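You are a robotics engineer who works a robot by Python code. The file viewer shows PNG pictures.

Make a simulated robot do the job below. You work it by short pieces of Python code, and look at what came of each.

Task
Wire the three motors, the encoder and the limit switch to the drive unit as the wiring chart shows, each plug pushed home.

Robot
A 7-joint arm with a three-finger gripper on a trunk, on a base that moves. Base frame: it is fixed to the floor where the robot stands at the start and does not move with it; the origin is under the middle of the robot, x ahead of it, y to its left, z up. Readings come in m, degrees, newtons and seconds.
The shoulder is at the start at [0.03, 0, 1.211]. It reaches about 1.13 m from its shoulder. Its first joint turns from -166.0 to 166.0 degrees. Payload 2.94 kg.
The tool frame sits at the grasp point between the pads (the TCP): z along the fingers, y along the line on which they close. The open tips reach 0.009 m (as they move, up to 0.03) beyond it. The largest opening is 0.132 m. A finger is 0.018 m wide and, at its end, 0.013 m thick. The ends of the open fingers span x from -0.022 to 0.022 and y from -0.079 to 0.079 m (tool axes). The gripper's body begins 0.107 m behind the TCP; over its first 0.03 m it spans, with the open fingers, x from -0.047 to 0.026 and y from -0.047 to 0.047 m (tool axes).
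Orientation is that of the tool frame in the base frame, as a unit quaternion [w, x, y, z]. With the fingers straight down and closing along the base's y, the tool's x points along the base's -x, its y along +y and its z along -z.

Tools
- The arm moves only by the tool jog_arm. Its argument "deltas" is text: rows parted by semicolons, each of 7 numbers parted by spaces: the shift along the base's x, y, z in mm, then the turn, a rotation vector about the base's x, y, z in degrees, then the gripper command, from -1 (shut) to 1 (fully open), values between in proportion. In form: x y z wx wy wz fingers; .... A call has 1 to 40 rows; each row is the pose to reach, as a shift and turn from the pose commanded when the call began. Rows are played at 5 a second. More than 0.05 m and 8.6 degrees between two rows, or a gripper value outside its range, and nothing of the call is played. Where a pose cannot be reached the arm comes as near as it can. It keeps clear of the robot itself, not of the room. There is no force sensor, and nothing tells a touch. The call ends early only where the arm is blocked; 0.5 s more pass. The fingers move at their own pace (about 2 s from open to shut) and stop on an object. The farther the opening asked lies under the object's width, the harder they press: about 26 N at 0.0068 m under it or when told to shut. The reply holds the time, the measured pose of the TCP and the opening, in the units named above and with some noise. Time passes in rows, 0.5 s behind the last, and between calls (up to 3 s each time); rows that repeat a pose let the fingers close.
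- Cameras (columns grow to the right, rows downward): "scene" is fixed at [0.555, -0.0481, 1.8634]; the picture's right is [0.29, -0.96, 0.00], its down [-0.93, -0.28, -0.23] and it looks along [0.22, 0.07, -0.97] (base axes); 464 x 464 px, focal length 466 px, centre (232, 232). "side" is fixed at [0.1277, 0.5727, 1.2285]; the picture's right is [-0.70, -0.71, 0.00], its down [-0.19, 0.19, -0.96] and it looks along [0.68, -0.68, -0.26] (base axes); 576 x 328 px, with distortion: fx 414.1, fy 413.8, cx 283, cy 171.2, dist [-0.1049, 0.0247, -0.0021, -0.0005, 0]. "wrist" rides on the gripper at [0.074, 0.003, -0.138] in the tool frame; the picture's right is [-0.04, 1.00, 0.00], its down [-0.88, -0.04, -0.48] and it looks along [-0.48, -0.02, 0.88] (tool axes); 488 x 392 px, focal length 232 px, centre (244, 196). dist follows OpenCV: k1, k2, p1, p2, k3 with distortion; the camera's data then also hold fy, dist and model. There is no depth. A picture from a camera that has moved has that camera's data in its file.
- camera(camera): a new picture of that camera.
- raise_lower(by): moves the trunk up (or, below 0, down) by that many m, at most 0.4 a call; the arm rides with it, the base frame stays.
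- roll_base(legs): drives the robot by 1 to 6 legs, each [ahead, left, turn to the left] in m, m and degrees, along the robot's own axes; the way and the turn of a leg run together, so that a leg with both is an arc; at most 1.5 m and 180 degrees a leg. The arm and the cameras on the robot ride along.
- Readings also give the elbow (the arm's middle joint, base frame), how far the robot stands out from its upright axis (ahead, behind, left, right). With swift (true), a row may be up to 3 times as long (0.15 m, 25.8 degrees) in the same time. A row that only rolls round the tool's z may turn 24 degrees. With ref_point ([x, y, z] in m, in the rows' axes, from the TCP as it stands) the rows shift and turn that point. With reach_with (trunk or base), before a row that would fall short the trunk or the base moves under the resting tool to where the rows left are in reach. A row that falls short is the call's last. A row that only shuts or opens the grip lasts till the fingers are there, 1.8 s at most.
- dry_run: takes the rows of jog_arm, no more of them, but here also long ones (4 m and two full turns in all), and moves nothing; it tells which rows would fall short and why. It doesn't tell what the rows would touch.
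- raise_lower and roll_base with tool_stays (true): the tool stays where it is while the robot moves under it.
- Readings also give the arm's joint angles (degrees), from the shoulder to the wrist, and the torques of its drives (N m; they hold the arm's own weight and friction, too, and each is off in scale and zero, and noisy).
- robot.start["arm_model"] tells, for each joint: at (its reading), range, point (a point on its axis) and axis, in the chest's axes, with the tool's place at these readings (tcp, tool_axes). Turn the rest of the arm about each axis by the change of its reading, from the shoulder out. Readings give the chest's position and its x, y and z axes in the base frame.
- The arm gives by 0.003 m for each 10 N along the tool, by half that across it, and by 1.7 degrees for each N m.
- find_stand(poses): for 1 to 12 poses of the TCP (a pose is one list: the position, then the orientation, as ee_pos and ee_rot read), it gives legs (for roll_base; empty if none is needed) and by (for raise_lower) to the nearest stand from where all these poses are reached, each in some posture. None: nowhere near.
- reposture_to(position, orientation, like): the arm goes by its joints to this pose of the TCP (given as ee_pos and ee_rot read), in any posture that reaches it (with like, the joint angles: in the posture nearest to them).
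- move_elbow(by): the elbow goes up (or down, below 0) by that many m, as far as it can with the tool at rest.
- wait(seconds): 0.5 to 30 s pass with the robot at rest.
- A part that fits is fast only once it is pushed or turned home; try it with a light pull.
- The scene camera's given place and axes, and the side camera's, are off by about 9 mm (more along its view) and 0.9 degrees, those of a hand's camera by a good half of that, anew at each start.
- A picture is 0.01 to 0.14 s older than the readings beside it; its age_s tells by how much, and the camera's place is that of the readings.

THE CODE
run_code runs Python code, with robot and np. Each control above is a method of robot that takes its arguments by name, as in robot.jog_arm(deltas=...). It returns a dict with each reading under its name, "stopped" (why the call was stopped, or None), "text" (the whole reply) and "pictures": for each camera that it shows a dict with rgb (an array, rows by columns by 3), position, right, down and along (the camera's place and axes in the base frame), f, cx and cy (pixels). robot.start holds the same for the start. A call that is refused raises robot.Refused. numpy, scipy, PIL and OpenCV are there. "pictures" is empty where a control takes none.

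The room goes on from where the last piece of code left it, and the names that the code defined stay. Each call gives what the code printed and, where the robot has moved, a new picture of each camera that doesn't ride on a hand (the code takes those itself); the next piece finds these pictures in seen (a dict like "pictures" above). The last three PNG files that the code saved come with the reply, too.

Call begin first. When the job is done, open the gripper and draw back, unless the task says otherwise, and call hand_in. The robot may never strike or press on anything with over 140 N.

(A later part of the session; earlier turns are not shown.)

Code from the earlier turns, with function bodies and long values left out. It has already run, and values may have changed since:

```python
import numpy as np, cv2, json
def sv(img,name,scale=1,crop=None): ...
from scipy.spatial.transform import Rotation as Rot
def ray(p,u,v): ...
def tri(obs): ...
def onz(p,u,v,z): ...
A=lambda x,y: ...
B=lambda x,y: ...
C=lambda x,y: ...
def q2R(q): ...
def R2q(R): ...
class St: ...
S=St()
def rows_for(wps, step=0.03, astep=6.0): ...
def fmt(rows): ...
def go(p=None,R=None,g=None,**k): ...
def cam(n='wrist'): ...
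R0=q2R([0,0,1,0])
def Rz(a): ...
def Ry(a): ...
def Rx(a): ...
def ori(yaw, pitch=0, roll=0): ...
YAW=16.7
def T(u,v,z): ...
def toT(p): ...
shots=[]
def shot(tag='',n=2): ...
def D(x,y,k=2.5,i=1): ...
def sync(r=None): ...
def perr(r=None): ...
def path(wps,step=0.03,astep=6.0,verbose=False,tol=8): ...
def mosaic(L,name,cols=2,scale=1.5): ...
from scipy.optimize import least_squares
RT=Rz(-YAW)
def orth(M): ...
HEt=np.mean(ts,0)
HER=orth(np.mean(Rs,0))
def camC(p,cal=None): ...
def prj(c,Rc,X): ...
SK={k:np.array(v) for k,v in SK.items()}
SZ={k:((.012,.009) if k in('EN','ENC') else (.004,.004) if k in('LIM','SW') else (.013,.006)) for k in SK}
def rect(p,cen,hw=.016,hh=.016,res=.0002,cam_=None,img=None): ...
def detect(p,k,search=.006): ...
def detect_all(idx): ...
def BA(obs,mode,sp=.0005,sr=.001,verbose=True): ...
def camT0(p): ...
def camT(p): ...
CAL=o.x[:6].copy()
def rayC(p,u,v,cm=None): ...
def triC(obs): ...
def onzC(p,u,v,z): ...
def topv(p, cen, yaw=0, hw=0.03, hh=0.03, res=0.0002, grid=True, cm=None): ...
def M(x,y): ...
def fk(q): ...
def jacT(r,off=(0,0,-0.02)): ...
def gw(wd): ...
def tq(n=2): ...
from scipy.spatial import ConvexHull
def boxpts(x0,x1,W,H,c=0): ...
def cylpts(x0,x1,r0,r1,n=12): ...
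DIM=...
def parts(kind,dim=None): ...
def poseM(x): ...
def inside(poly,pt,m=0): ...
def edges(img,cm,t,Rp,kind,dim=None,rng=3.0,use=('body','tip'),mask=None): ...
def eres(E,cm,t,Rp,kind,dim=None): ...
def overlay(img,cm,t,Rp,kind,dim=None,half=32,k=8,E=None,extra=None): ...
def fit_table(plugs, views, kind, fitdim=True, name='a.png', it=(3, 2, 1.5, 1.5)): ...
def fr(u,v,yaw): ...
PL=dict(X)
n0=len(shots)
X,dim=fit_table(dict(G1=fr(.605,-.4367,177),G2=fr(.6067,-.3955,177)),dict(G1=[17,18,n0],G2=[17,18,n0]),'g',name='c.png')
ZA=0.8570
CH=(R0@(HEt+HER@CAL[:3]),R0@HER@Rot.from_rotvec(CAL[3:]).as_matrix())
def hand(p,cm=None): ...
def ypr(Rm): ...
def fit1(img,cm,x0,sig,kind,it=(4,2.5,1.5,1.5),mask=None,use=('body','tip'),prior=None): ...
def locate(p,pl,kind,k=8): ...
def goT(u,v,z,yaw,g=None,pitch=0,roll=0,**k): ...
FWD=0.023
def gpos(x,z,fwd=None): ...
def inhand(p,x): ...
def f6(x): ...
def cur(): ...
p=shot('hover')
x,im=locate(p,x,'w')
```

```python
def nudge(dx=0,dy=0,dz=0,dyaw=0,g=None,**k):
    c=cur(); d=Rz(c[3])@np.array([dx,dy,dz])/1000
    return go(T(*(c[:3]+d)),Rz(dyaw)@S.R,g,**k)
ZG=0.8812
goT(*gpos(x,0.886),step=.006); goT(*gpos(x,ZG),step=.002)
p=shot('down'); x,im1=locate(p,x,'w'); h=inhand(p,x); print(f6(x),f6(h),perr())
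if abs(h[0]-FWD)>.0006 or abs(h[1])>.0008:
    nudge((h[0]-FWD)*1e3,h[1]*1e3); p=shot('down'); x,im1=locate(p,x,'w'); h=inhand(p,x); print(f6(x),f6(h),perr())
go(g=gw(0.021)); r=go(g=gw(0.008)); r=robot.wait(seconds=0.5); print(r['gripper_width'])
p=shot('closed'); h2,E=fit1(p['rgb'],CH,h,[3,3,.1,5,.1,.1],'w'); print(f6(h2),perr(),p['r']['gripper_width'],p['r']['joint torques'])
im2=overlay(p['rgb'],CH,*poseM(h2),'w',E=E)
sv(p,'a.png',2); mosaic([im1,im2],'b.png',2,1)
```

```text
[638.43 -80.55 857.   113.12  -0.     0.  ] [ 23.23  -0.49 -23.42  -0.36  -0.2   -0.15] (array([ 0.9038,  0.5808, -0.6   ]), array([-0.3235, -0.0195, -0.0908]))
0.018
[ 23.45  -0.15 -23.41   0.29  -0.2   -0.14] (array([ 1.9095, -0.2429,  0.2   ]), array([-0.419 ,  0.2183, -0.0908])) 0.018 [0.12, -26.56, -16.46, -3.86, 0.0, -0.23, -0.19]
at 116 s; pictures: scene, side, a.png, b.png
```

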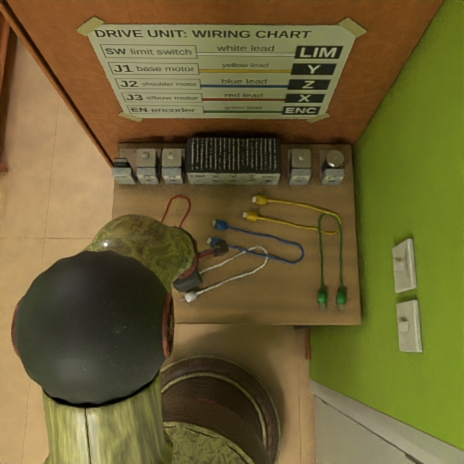

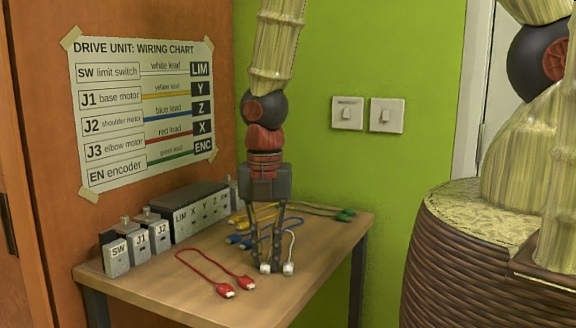

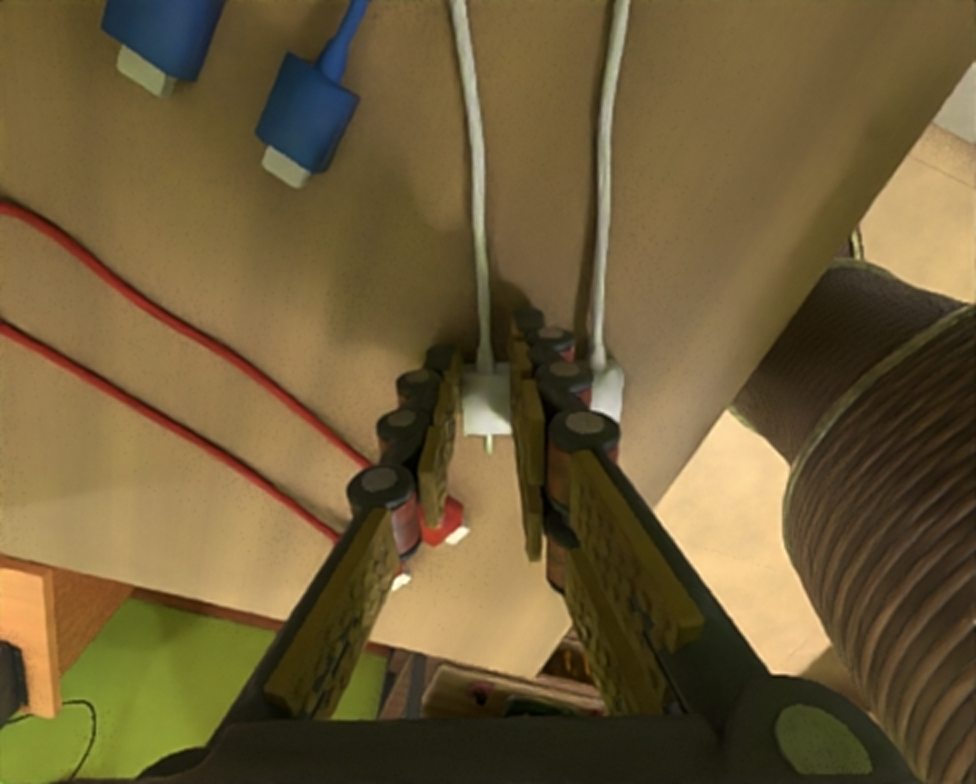

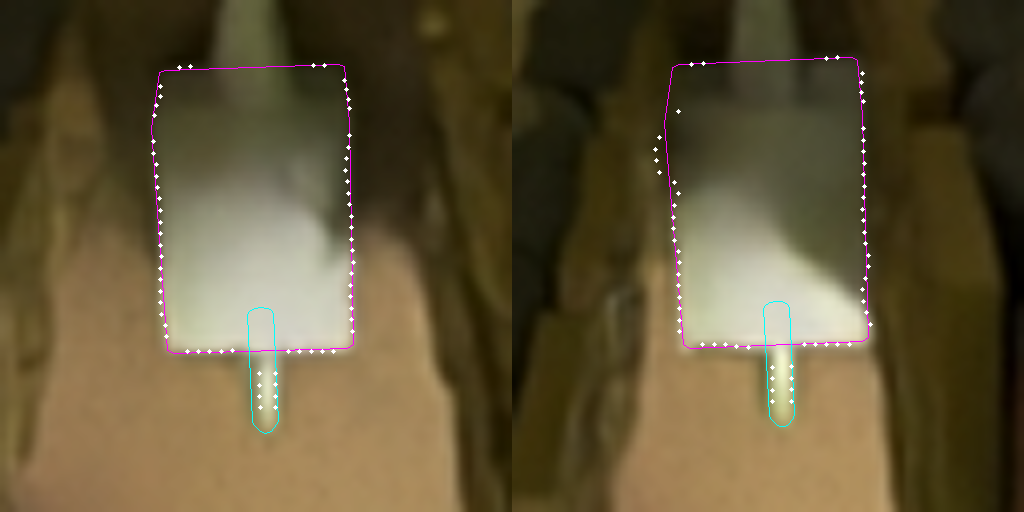

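```python
H=h2.copy(); KIND='w'
def refit(p,sig=[2,2,.1,4,.1,.1]):
    h,E=fit1(p['rgb'],CH,H,sig,KIND,it=(2.5,1.5,1.5)); return h,E
def sockpoly(k):
    w_,h_=SZ[k]
    if k in('LIM','SW'): a=np.arange(12)*np.pi/6; return SK[k]+np.stack([0*a,np.cos(a)*w_/2,np.sin(a)*w_/2],1)
    return SK[k]+np.array([[0,a*w_/2,b*h_/2] for a,b in((1,1),(1,-1),(-1,-1),(-1,1))])
for k in SK: SK[k][0]=0.8664; SK[k][2]=0.8794
def tcp_for(k,gap,H_=None):
    # TCP pose such that tip end is `gap` before the face, plug axis along +u
    H_=H if H_ is None else H_
    l=DIM[KIND][3]/1000; yaw=-H_[3]
    return (*(SK[k]-[gap+l,0,0]-Rz(yaw)@H_[:3]),yaw)
nudge(dz=15,step=.005); p=shot('lift'); print(f6(refit(p)[0]))
c=cur(); goT(c[0],c[1],0.93,c[3],step=.015)
goT(0.76,-0.10,0.94,10,step=.015)
t=tcp_for('LIM',0.015); goT(t[0]-0.01,t[1],t[2]+0.005,t[3],step=.015); goT(*t,step=.005)
p=shot('pre'); h,E=refit(p); print(f6(h),perr(),p['r']['gripper_width'])
sv(p,'a.png',2.5); th,Rh=hand(p)
sv(overlay(p['rgb'],CH,*poseM(h),KIND,E=E,half=50,extra=[(sockpoly(k)-th)@Rh for k in SK]),'b.png')
sv(cam('side'),'c.png',5,(120,150,330,290))
```

```text
[ 23.56  -0.17 -23.41   0.01  -0.2   -0.13]
[ 23.74  -0.21 -23.42  -0.4   -0.2   -0.14] (array([0.317 , 1.5931, 0.0853]), array([0.1302, 0.0964, 0.0249])) 0.018
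at 127 s; pictures: scene, side, a.png, b.png, c.png
```

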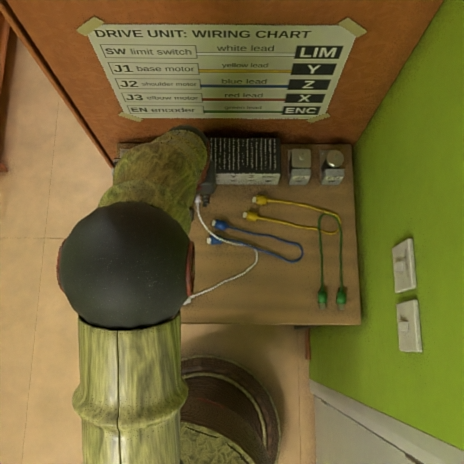

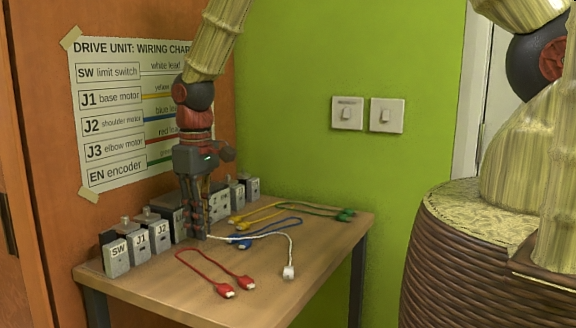

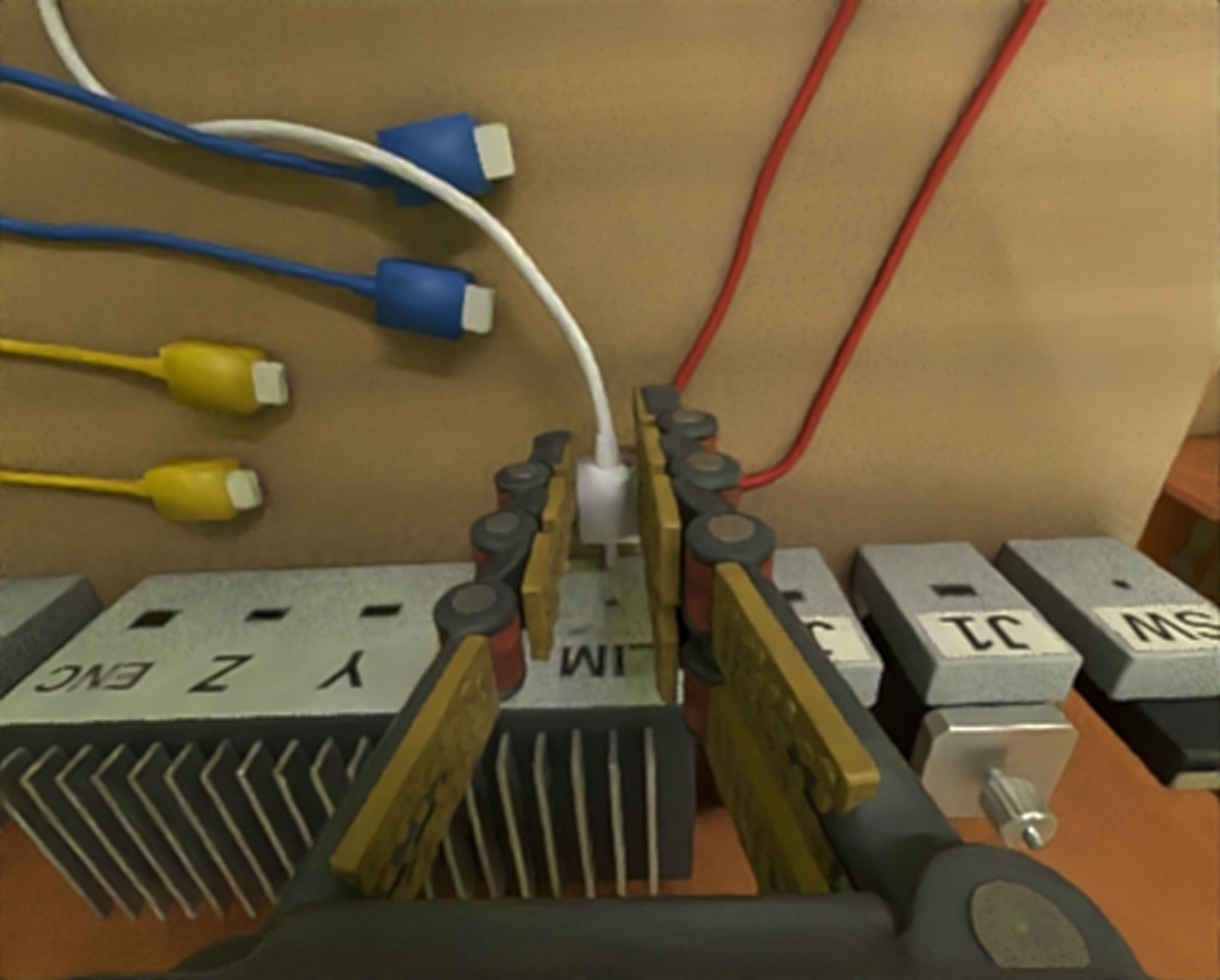

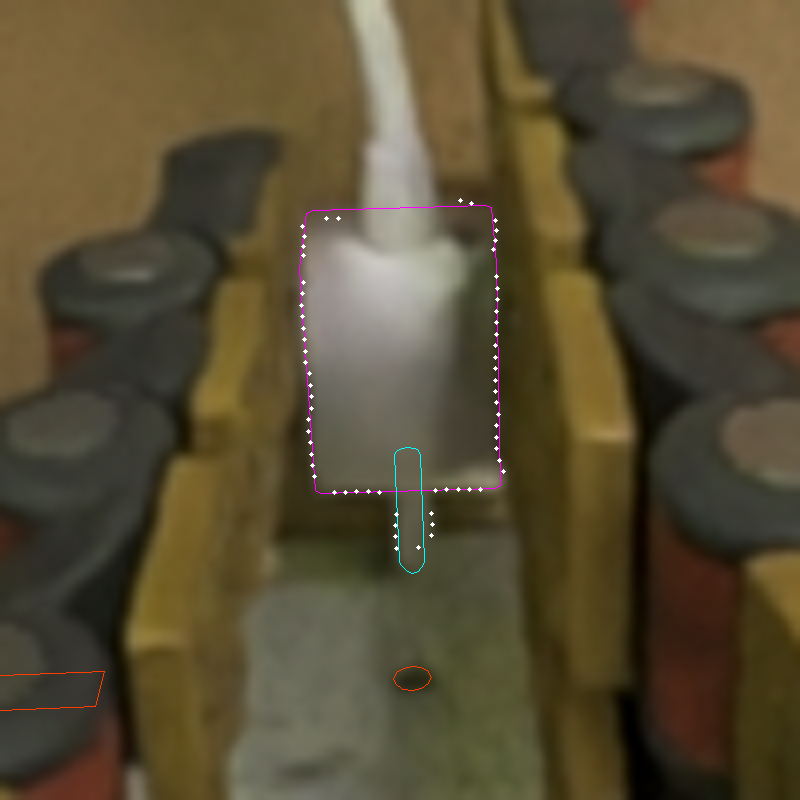

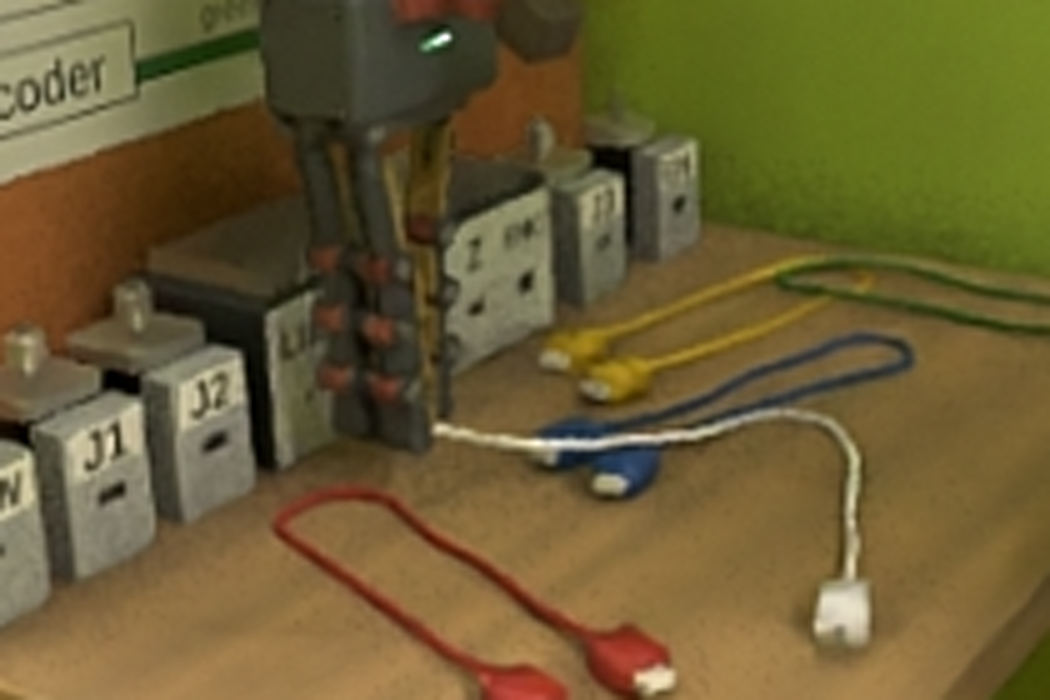

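```python
USED=set()
def loc(p,skip=(),verbose=False):
    c,Rc=camC(p); ob=[]
    for k in SK:
        if k in USED or k in skip: continue
        uv,_=detect(p,k,search=.003)
        if uv is not None: ob.append((k,uv))
    if not ob: return (c,Rc),[]
    f=lambda d:np.concatenate([(prj(c+d/1e3,Rc,SK[k])[0]-uv)/0.15 for k,uv in ob]+[d/0.45])
    o=least_squares(f,np.zeros(3),loss='cauchy',f_scale=1.5)
    if verbose: print('loc',o.x.round(2),{k:tuple((o.fun[2*i:2*i+2]*.15).round(2).tolist()) for i,(k,uv) in enumerate(ob)})
    return (c+o.x/1e3,Rc),ob
def tiperr(p,k,H_=None,verbose=True,skip=()):
    H_=H if H_ is None else H_
    cm,ob=loc(p,skip,verbose); th,Rh=hand(p,cm); t,Rp=poseM(H_)
    tip=th+Rh@(t+Rp@[DIM[KIND][3]/1000,0,0])
    e=(tip-SK[k])*1000; a=ypr(Rh@Rp)
    if verbose: print('tip-socket',e.round(2),'ypr',a.round(2),'cmd err',((th-toT(S.p))*1e3).round(2))
    return e,a,cm
def view(p,cm=None,half=40,k=8,h=None):
    th,Rh=hand(p,cm)
    return overlay(p['rgb'],CH,*poseM(H if h is None else h),KIND,half=half,k=k,extra=[(sockpoly(k_)-th)@Rh for k_ in SK])
def dT(du=0,dv=0,dz=0,**k): return go(S.p+T(du,dv,dz)/1000,**k)
H[:2]=[.0236,-.0001]; H[3]=0.0
e,a,cm=tiperr(p,'LIM')
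goT(*cur()[:3],0.0)
ims=[]
for it in range(3):
    dT(-3-e[0],-e[1],-e[2],step=.004); p=shot('al'); e,a,cm=tiperr(p,'LIM'); ims.append(view(p,cm)); print(f6(refit(p)[0]))
mosaic(ims,'a.png',3,1)
```

```text
loc [-0.14 -0.24 -0.47] {'ENC': (0.21, -0.22), 'Z': (-0.02, -0.05), 'Y': (-0.2, -0.0), 'J1': (-0.06, 0.61), 'SW': (0.07, 0.78)}
tip-socket [-14.09   0.63  -0.96] ypr [-0.24 -0.14 -0.13] cmd err [ 0.79  0.62 -0.97]
loc [ 0.84  0.04 -0.67] {'ENC': (0.09, -0.03), 'Z': (-0.04, -0.07), 'Y': (-0.01, 0.02), 'J1': (-0.02, 0.1)}
tip-socket [-2.76 -0.6  -0.06] ypr [-0.3  -0.1  -0.02] cmd err [ 1.04  0.01 -1.  ]
[ 23.55  -0.5  -23.42  -1.47  -0.2   -0.14]
loc [-0.11 -0.4  -0.3 ] {'ENC': (0.02, -0.03), 'Z': (0.05, 0.01), 'Y': (-0.1, -0.02), 'J1': (-0.01, 0.02)}
tip-socket [-2.46 -0.    0.04] ypr [-0.31 -0.18  0.01] cmd err [ 1.55  0.   -1.01]
[ 23.57  -0.47 -23.43  -1.34  -0.2   -0.14]
loc [ 0.33 -0.01  0.43] {'ENC': (0.06, -0.01), 'Z': (0.02, 0.02), 'Y': (-0.14, 0.04), 'J1': (0.03, -0.02)}
tip-socket [-2.99  0.24  0.48] ypr [-0.33 -0.13 -0.  ] cmd err [ 1.57  0.26 -0.5 ]
[ 23.55  -0.51 -23.42  -1.52  -0.2   -0.14]
at 132 s; pictures: scene, side, a.png
```

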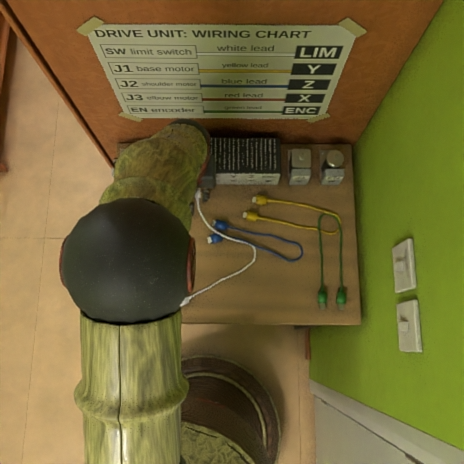

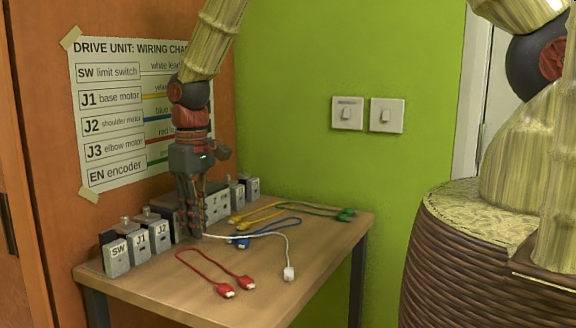

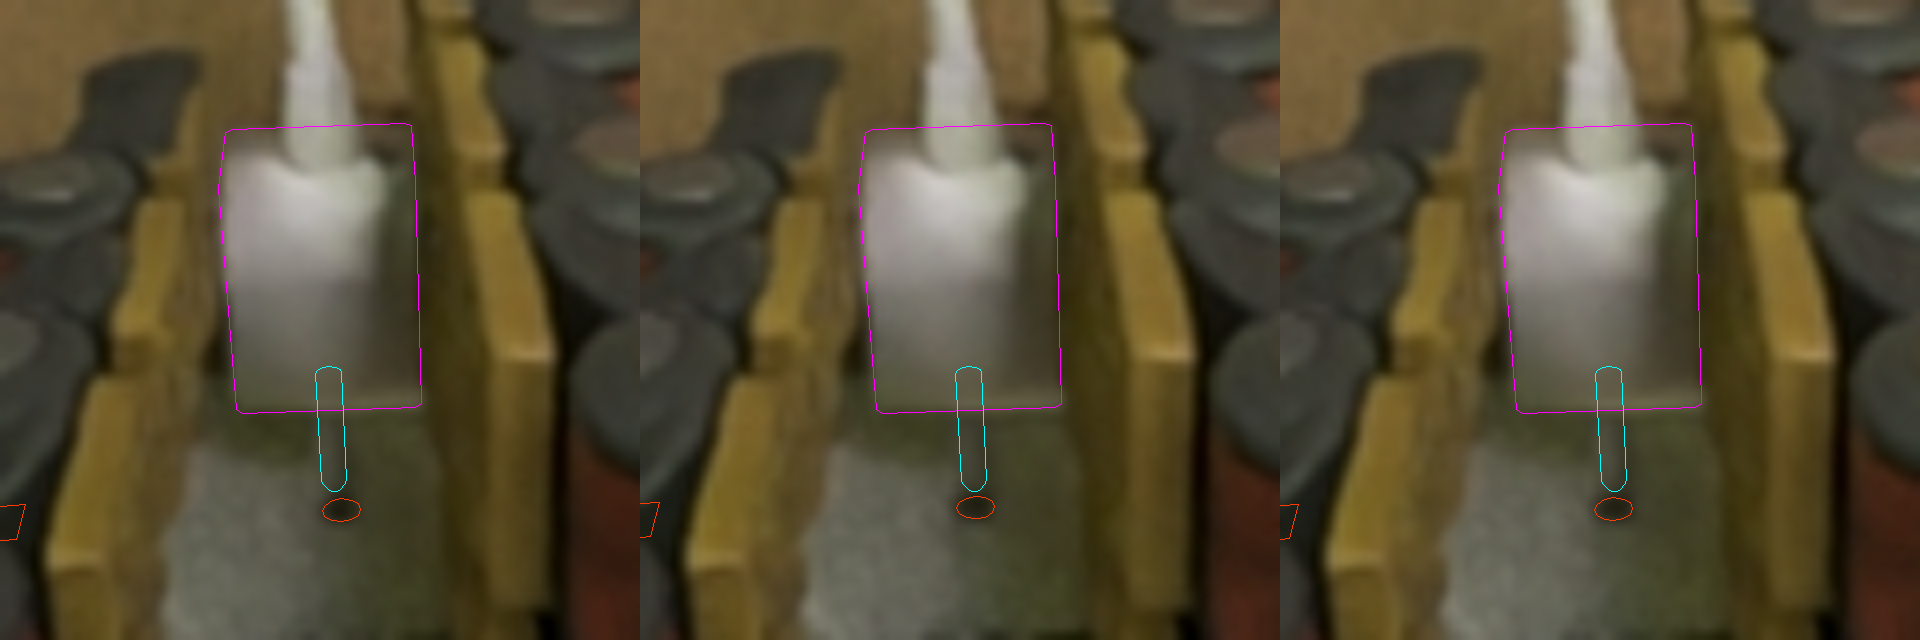

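```python
SIG=np.array([.25,.5,.4,.3,.06,.06,.06])
def force(t,t0,r=None):
    J=jacT(r or S.last,(0.035,0,-0.023))
    return np.linalg.lstsq(J/SIG[:,None],(np.array(t)-t0)/SIG,rcond=None)[0]
def mt(p): return np.mean([r['joint torques'] for r in p['rs']],0)
def push(k,steps,fmax=8,ims=None):
    global e,cm,p
    for st in steps:
        dT(*(st if hasattr(st,'__len__') else (st,0,0)),step=.002); p=shot('push'); e,a,cm=tiperr(p,k,verbose=False,skip=(k,))
        Fv=force(mt(p),T0); h,_=refit(p)
        print('tip',e.round(2),'ypr',a.round(1),'F',Fv.round(1),'cmd',(cur()[:3]*1e3).round(1),'h',f6(h)[[0,1,3]],'w',p['r']['gripper_width'])
        if ims is not None: ims.append(view(p,cm,32,6))
        if np.linalg.norm(Fv)>fmax: return False
    return True
dT(0,0,-0.3); T0=tq(3)[0]
ims=[]; push('LIM',[1.5]*5,7,ims); mosaic(ims,'a.png',5,1)
```

```text
tip [-2.16 -0.08 -0.35] ypr [-0.3 -0.  -0. ] F [-0.1  0.  -0. ] cmd [ 825.8 -118.1  903.5] h [23.58 -0.58 -1.73] w 0.018
tip [-0.51  0.12 -0.1 ] ypr [-0.3 -0.1 -0.1] F [ 0.1  0.1 -0.2] cmd [ 827.3 -118.1  903.5] h [23.62 -0.38 -1.17] w 0.018
tip [ 0.7  -0.3   0.01] ypr [-0.2 -0.  -0.1] F [-0.1 -0.1  0.2] cmd [ 828.8 -118.1  903.5] h [23.59 -0.45 -1.32] w 0.018
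tip [ 1.09 -0.23 -0.39] ypr [-0.2 -0.  -0. ] F [ 0.  -0.5  0.3] cmd [ 830.3 -118.1  903.5] h [23.56 -0.34 -1.03] w 0.018
tip [2.8  0.02 0.36] ypr [-0.2 -0.2 -0.1] F [ 0.9 -1.2 -0.5] cmd [ 831.8 -118.1  903.5] h [23.66 -0.2  -0.61] w 0.018
at 142 s; pictures: scene, side, a.png
```

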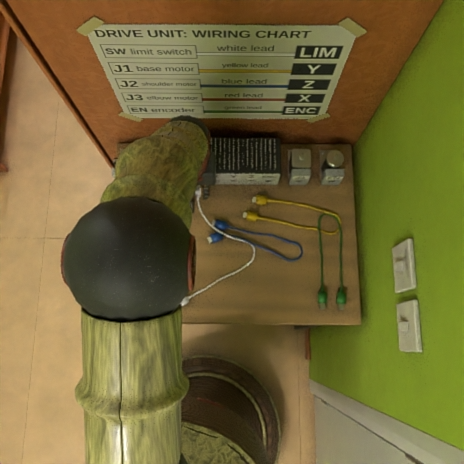

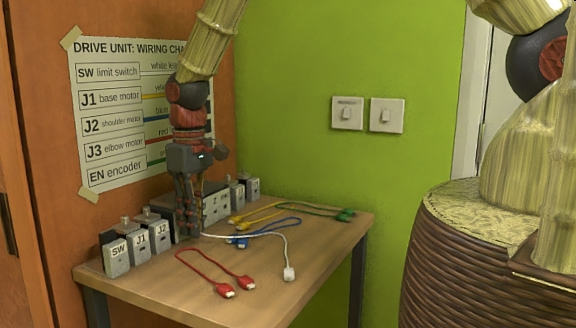

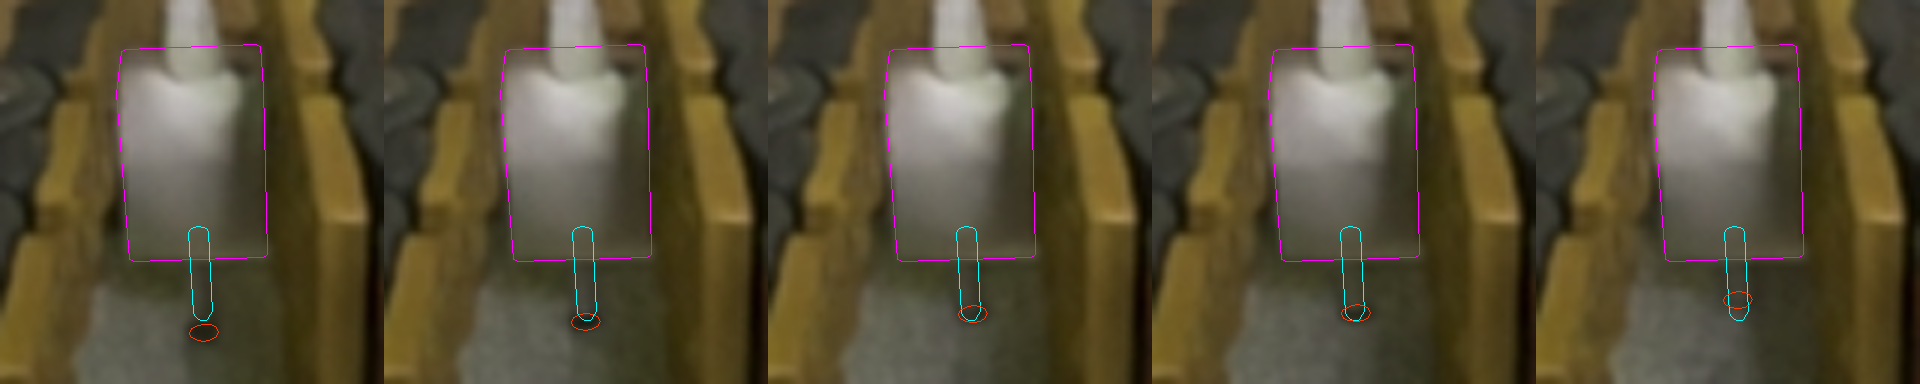

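```python
ims=[]; push('LIM',[(1.5,0.1,0)]+[1.5]*6,12,ims); mosaic(ims,'a.png',4,1)
```

```text
tip [3.62 0.02 0.36] ypr [-0.3 -0.2 -0.1] F [ 2.2  0.5 -2. ] cmd [ 833.3 -118.   903.5] h [23.63 -0.33 -1.06] w 0.018
tip [4.63 0.27 0.3 ] ypr [-0.3 -0.1 -0.2] F [ 3.7  1.3 -2.5] cmd [ 834.8 -118.   903.5] h [23.71 -0.2  -0.61] w 0.018
tip [7.02 0.04 0.36] ypr [-0.3 -0.2  0. ] F [ 1.7 -0.9 -1.7] cmd [ 836.3 -118.   903.5] h [23.67 -0.33 -1.08] w 0.018
tip [7.63 0.11 0.45] ypr [-0.2 -0.1  0. ] F [ 4.2 -1.7 -2.6] cmd [ 837.8 -118.   903.5] h [23.63 -0.34 -1.01] w 0.018
tip [8.27 0.07 0.35] ypr [-0.2  0.  -0. ] F [ 5.7 -1.9 -3.1] cmd [ 839.3 -118.   903.5] h [23.72 -0.32 -0.9 ] w 0.018
tip [9.18 0.16 0.31] ypr [-0.3  0.1  0. ] F [ 7.8 -1.4 -3.5] cmd [ 840.8 -118.   903.5] h [23.73 -0.29 -0.87] w 0.018
tip [9.37 0.13 0.15] ypr [-0.2  0.3 -0.1] F [ 8.6  0.8 -2.1] cmd [ 842.3 -118.   903.5] h [23.67 -0.34 -1.05] w 0.018
at 152 s; pictures: scene, side, a.png
```

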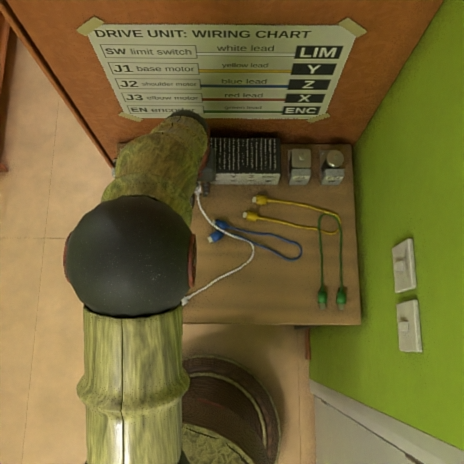

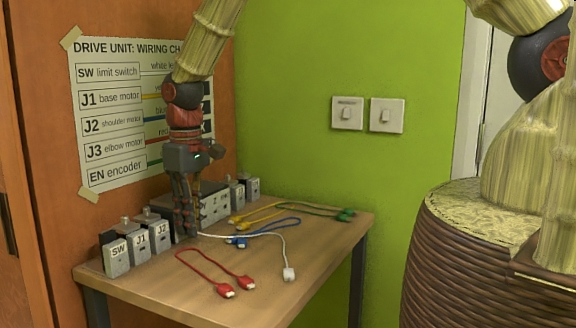

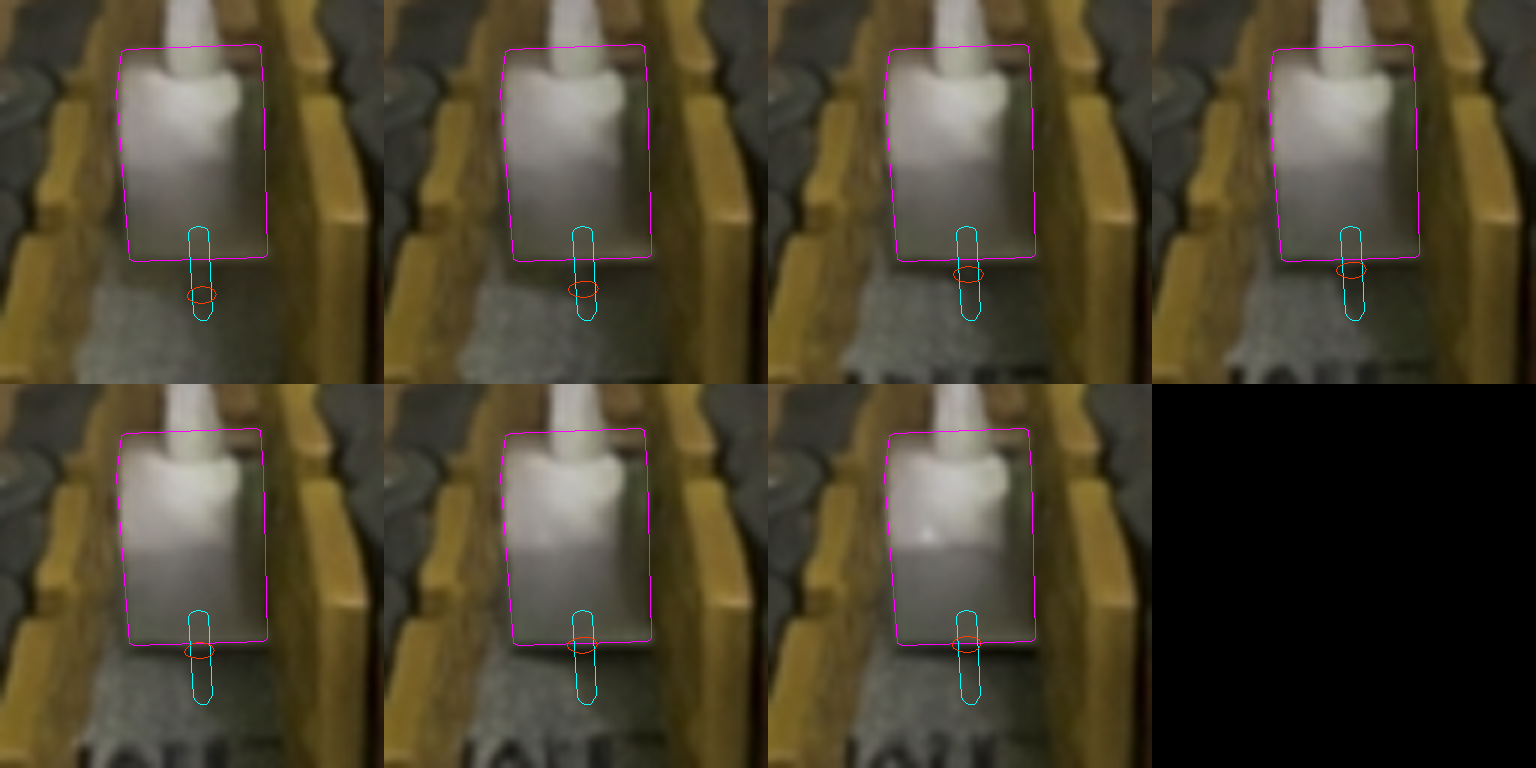

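```python
ims=[]; push('LIM',[(1.0,0,0.7)]+[1.5]*6,19,ims); mosaic(ims,'a.png',4,1)
```

```text
tip [9.59 0.14 0.16] ypr [-0.2  0.4 -0. ] F [ 9.2 -1.1 -2.4] cmd [ 843.3 -118.   904.2] h [23.7  -0.41 -1.25] w 0.018
tip [12.68 -0.07  0.05] ypr [-0.1  0.4 -0. ] F [ 7.2 -1.6 -1.8] cmd [ 844.8 -118.   904.2] h [23.34 -0.22 -0.72] w 0.018
tip [13.31  0.01  0.21] ypr [-0.1  0.2  0. ] F [ 7.3 -1.6 -2.2] cmd [ 846.3 -118.   904.2] h [23.33 -0.12 -0.42] w 0.018
tip [13.67  0.06  0.06] ypr [-0.2  0.6 -0.1] F [ 9.9  0.8 -3.1] cmd [ 847.8 -118.   904.2] h [23.31 -0.02 -0.14] w 0.018
tip [13.93  0.07 -0.07] ypr [-0.2  0.6 -0. ] F [13.  -0.8 -3.9] cmd [ 849.3 -118.   904.2] h [23.39  0.1   0.16] w 0.018
tip [13.92  0.   -0.32] ypr [0.1 0.9 0.1] F [17.4 -1.2 -4.4] cmd [ 850.8 -118.   904.2] h [23.34  0.22  0.51] w 0.018
STOPPED/SHORT [-9.2403 -0.4202 -0.9908] [0.0697 1.2641 0.0951] time_s: 161.3
ee_pos: [0.8415, 0.1288, 0.9032]
ee_rot: [-0.011, -0.146, 0.989, -0.001]
gripper_width: 0.018
joint angles: [-15.7, 40.4, 17.6, 86.9, 0.3, 36.4, -1.4]
joint torques: [1.11, -39.22, -28.24, -17.59, 0.06, -5.78, -0.12]
elbow: [0.586, 0.0556, 1.4875]
joints allow a turn about the tool's z of: [170.0, -170.0]
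trunk travel left (down, up): [-0.297, 0.243]
robot x, y, heading: [0.2094, -0.0425, -0.0]
stands out: [0.699, 0.291, 0.275, 0.27]
chest position: [0.2127, -0.038, 1.2325]
chest axes: [[1.0, -0.0012, -0.002], [0.0012, 1.0, -0.0014], [0.002, 0.0014, 1.0]]
Traceback (most recent call last):
  File "code20", line 10, in push
    dT(*(st if hasattr(st,'__len__') else (st,0,0)),step=.002); p=shot('push'); e,a,cm=tiperr(p,k,verbose=False,skip=(k,))
    ~~^^^^^^^^^^^^^^^^^^^^^^^^^^^^^^^^^^^^^^^^^^^^^^^^^^^^^^^^
  File "code19", line 24, in dT
    def dT(du=0,dv=0,dz=0,**k): return go(S.p+T(du,dv,dz)/1000,**k)
                                       ~~^^^^^^^^^^^^^^^^^^^^^^^^^^
  File "code3", line 34, in go
    def go(p=None,R=None,g=None,**k): return path([(p,R,g)],**k)
                                             ~~~~^^^^^^^^^^^^^^^
  File "code7", line 19, in path
    print('STOPPED/SHORT',e,a,r['text']); sync(r); raise RuntimeError('stopped')
                                                   ^^^^^^^^^^^^^^^^^^^^^^^^^^^^^
RuntimeError: stopped
at 161 s; pictures: scene, side
```

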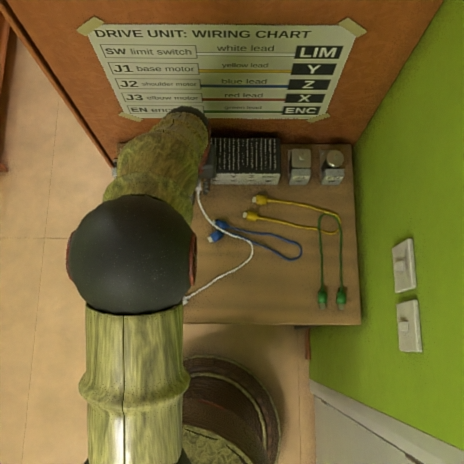

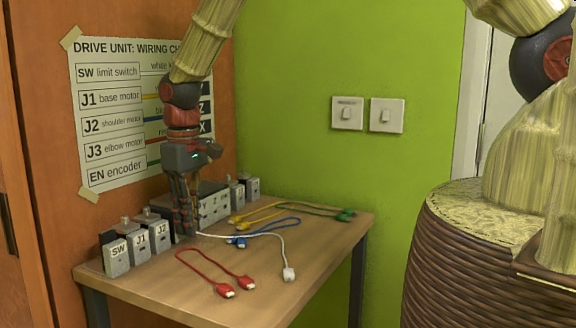

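```python
def path(wps,step=0.03,astep=6.0,verbose=False,tol=14):
    rows=rows_for(wps,step,astep)
    while rows:
        k=min(40,len(rows))
        while k>1 and np.degrees(np.linalg.norm(Rot.from_matrix(rows[k-1][1]@S.R.T).as_rotvec()))>150: k-=1
        ch,rows=rows[:k],rows[k:]
        r=robot.jog_arm(deltas=fmt(ch)); S.last=r
        S.p,S.R,S.g=ch[-1]
        if verbose: print(r['text'])
        e,a=perr(r)
        if r['stopped'] or 'short' in r['text']:
            print('STOPPED/SHORT',e,a,r['text']); sync(r); raise RuntimeError('stopped')
        if np.linalg.norm(e)>tol or np.linalg.norm(a)>5:
            print('LAG (not synced)',e,a,r['text']); raise RuntimeError('lag')
    return r
S.p=T(0.8523,-0.118,0.9042); S.R=ori(YAW)
ims=[]; push('LIM',[-5,-3,-2,-1,-1],30,ims); mosaic(ims,'a.png',5,1)
```

```text
tip [14.06 -0.01 -0.48] ypr [0.1 0.6 0. ] F [ 9.6 -1.6 -3.1] cmd [ 847.3 -118.   904.2] h [23.39  0.04  0.04] w 0.018
tip [13.99  0.05 -0.47] ypr [ 0.1  0.4 -0. ] F [ 5.1 -1.4 -1.4] cmd [ 844.3 -118.   904.2] h [24.38 -0.07 -0.04] w 0.018
tip [13.86  0.07 -0.47] ypr [ 0.1  0.1 -0. ] F [ 1.4 -1.8  1.3] cmd [ 842.3 -118.   904.2] h [23.38 -0.22 -0.64] w 0.018
tip [13.8  -0.02 -0.29] ypr [ 0.1 -0.1  0. ] F [-3.5 -2.5  5.2] cmd [ 841.3 -118.   904.2] h [23.3  -0.35 -1.04] w 0.018
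tip [13.78 -0.01 -0.24] ypr [ 0.1 -0.2  0. ] F [-3.7 -2.5  5.2] cmd [ 840.3 -118.   904.2] h [23.32 -0.53 -1.55] w 0.018
at 169 s; pictures: scene, side, a.png
```

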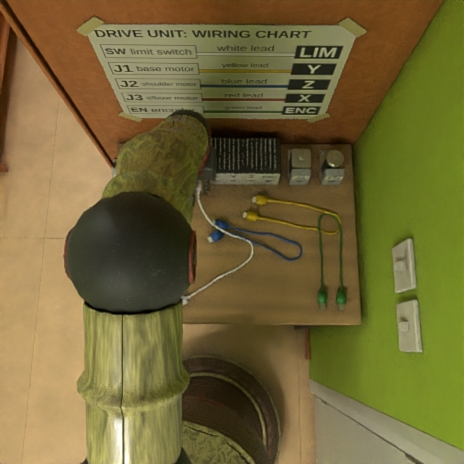

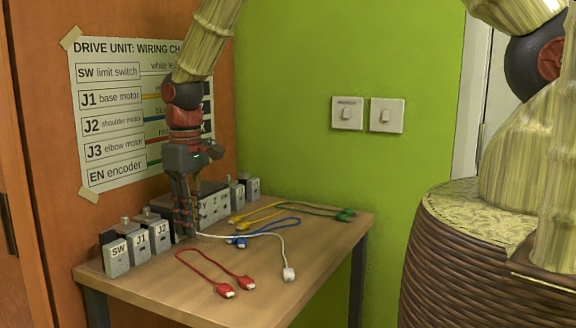

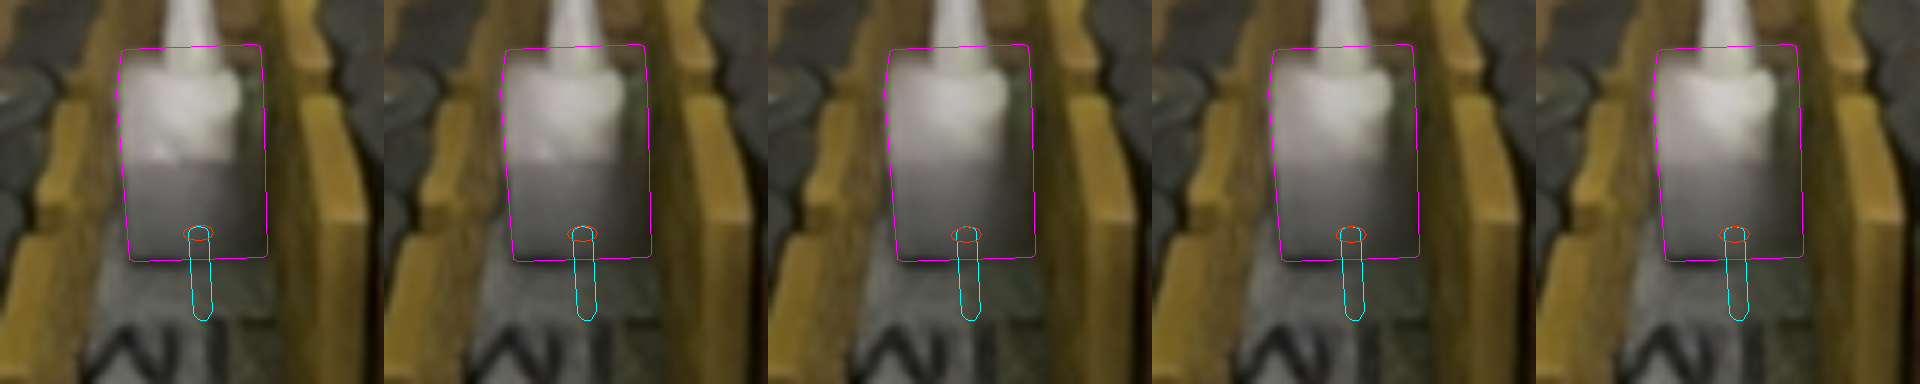

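```python
push('LIM',[(3.5,0.2,-0.7)],30)
def release(wd=0.028,up=0.95):
    go(g=gw(wd)); robot.wait(seconds=0.5)
    nudge(dx=-3,step=.003); c=cur(); goT(c[0],c[1],c[2]+0.025,c[3],step=.008); goT(c[0]-0.02,c[1],up,c[3],step=.015)
release(); USED.add('LIM')
def check(k,kind,p,name=None):
    cm,ob=loc(p); x,E=fit1(p['rgb'],cm,list(SK[k])+[0,0,0],[3,2,.05,3,.05,.05],kind,use=('body',),it=(2.5,1.5,1.5))
    print(k,'body front - socket',((x[:3]-SK[k])*1e3).round(2),x[3:].round(1)); return overlay(p['rgb'],cm,*poseM(x),kind,E=E)
goT(0.855,-0.118,0.965,0,1.0); p=shot('chk'); im=check('LIM','w',p); sv(p,'a.png',2); sv(im,'b.png')
goT(0.66,-0.09,0.95,100); p=shot('look'); sv(p,'c.png',2)
```

```text
tip [13.8  -0.04 -0.26] ypr [-0.1  0.1 -0.1] F [2.2 1.3 3.4] cmd [ 843.8 -117.8  903.5] h [23.35 -0.23 -0.76] w 0.018
LIM body front - socket [0.41 0.08 0.  ] [ 0.1  0.  -0. ]
at 182 s; pictures: scene, side, a.png, b.png, c.png
```

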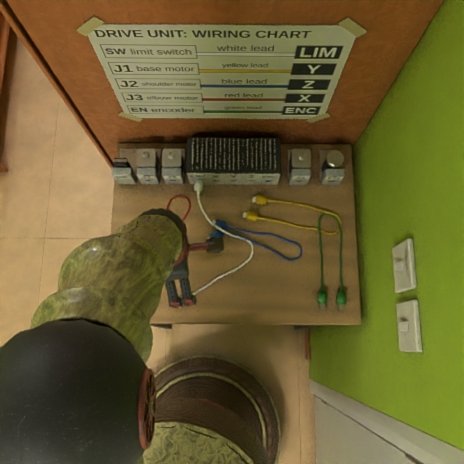

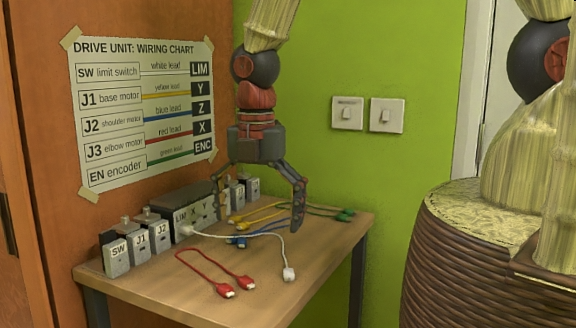

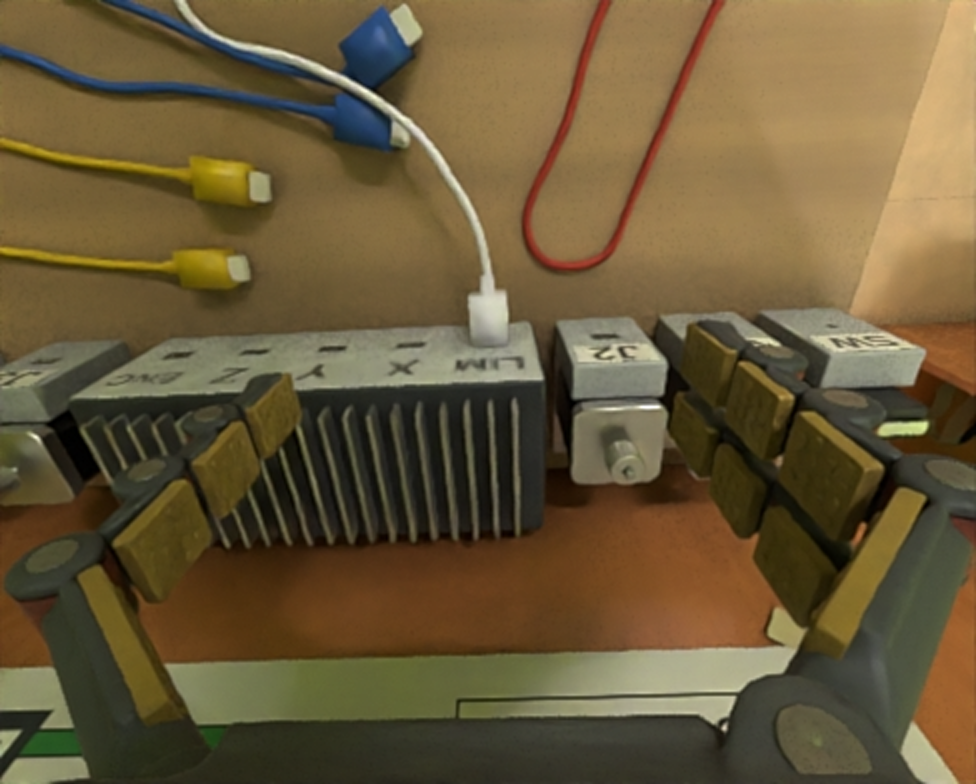

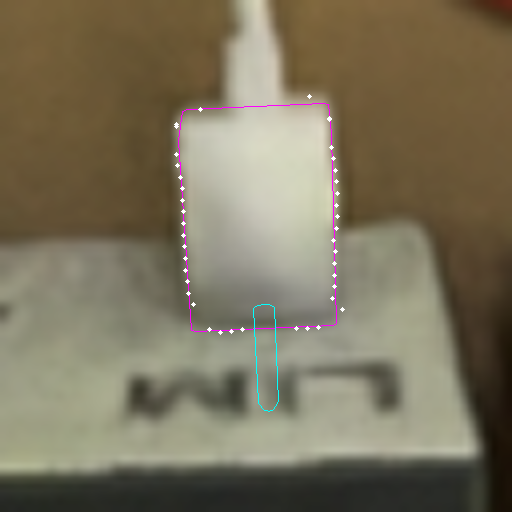

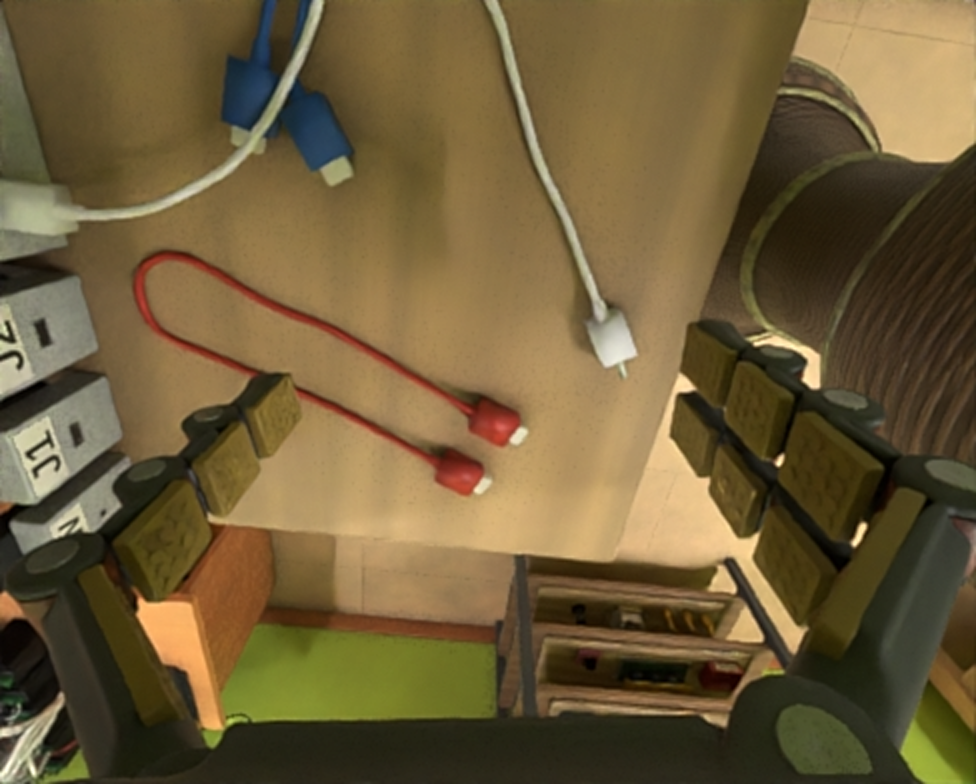

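```python
goT(0.74,-0.22,0.95,0); p=shot('look'); sv(p,'a.png',2.5)
sv(topv(p,[0.73,-0.22,0.857],0,.12,.09,.0002,False),'b.png')
```

```text
at 187 s; pictures: scene, side, a.png, b.png
```

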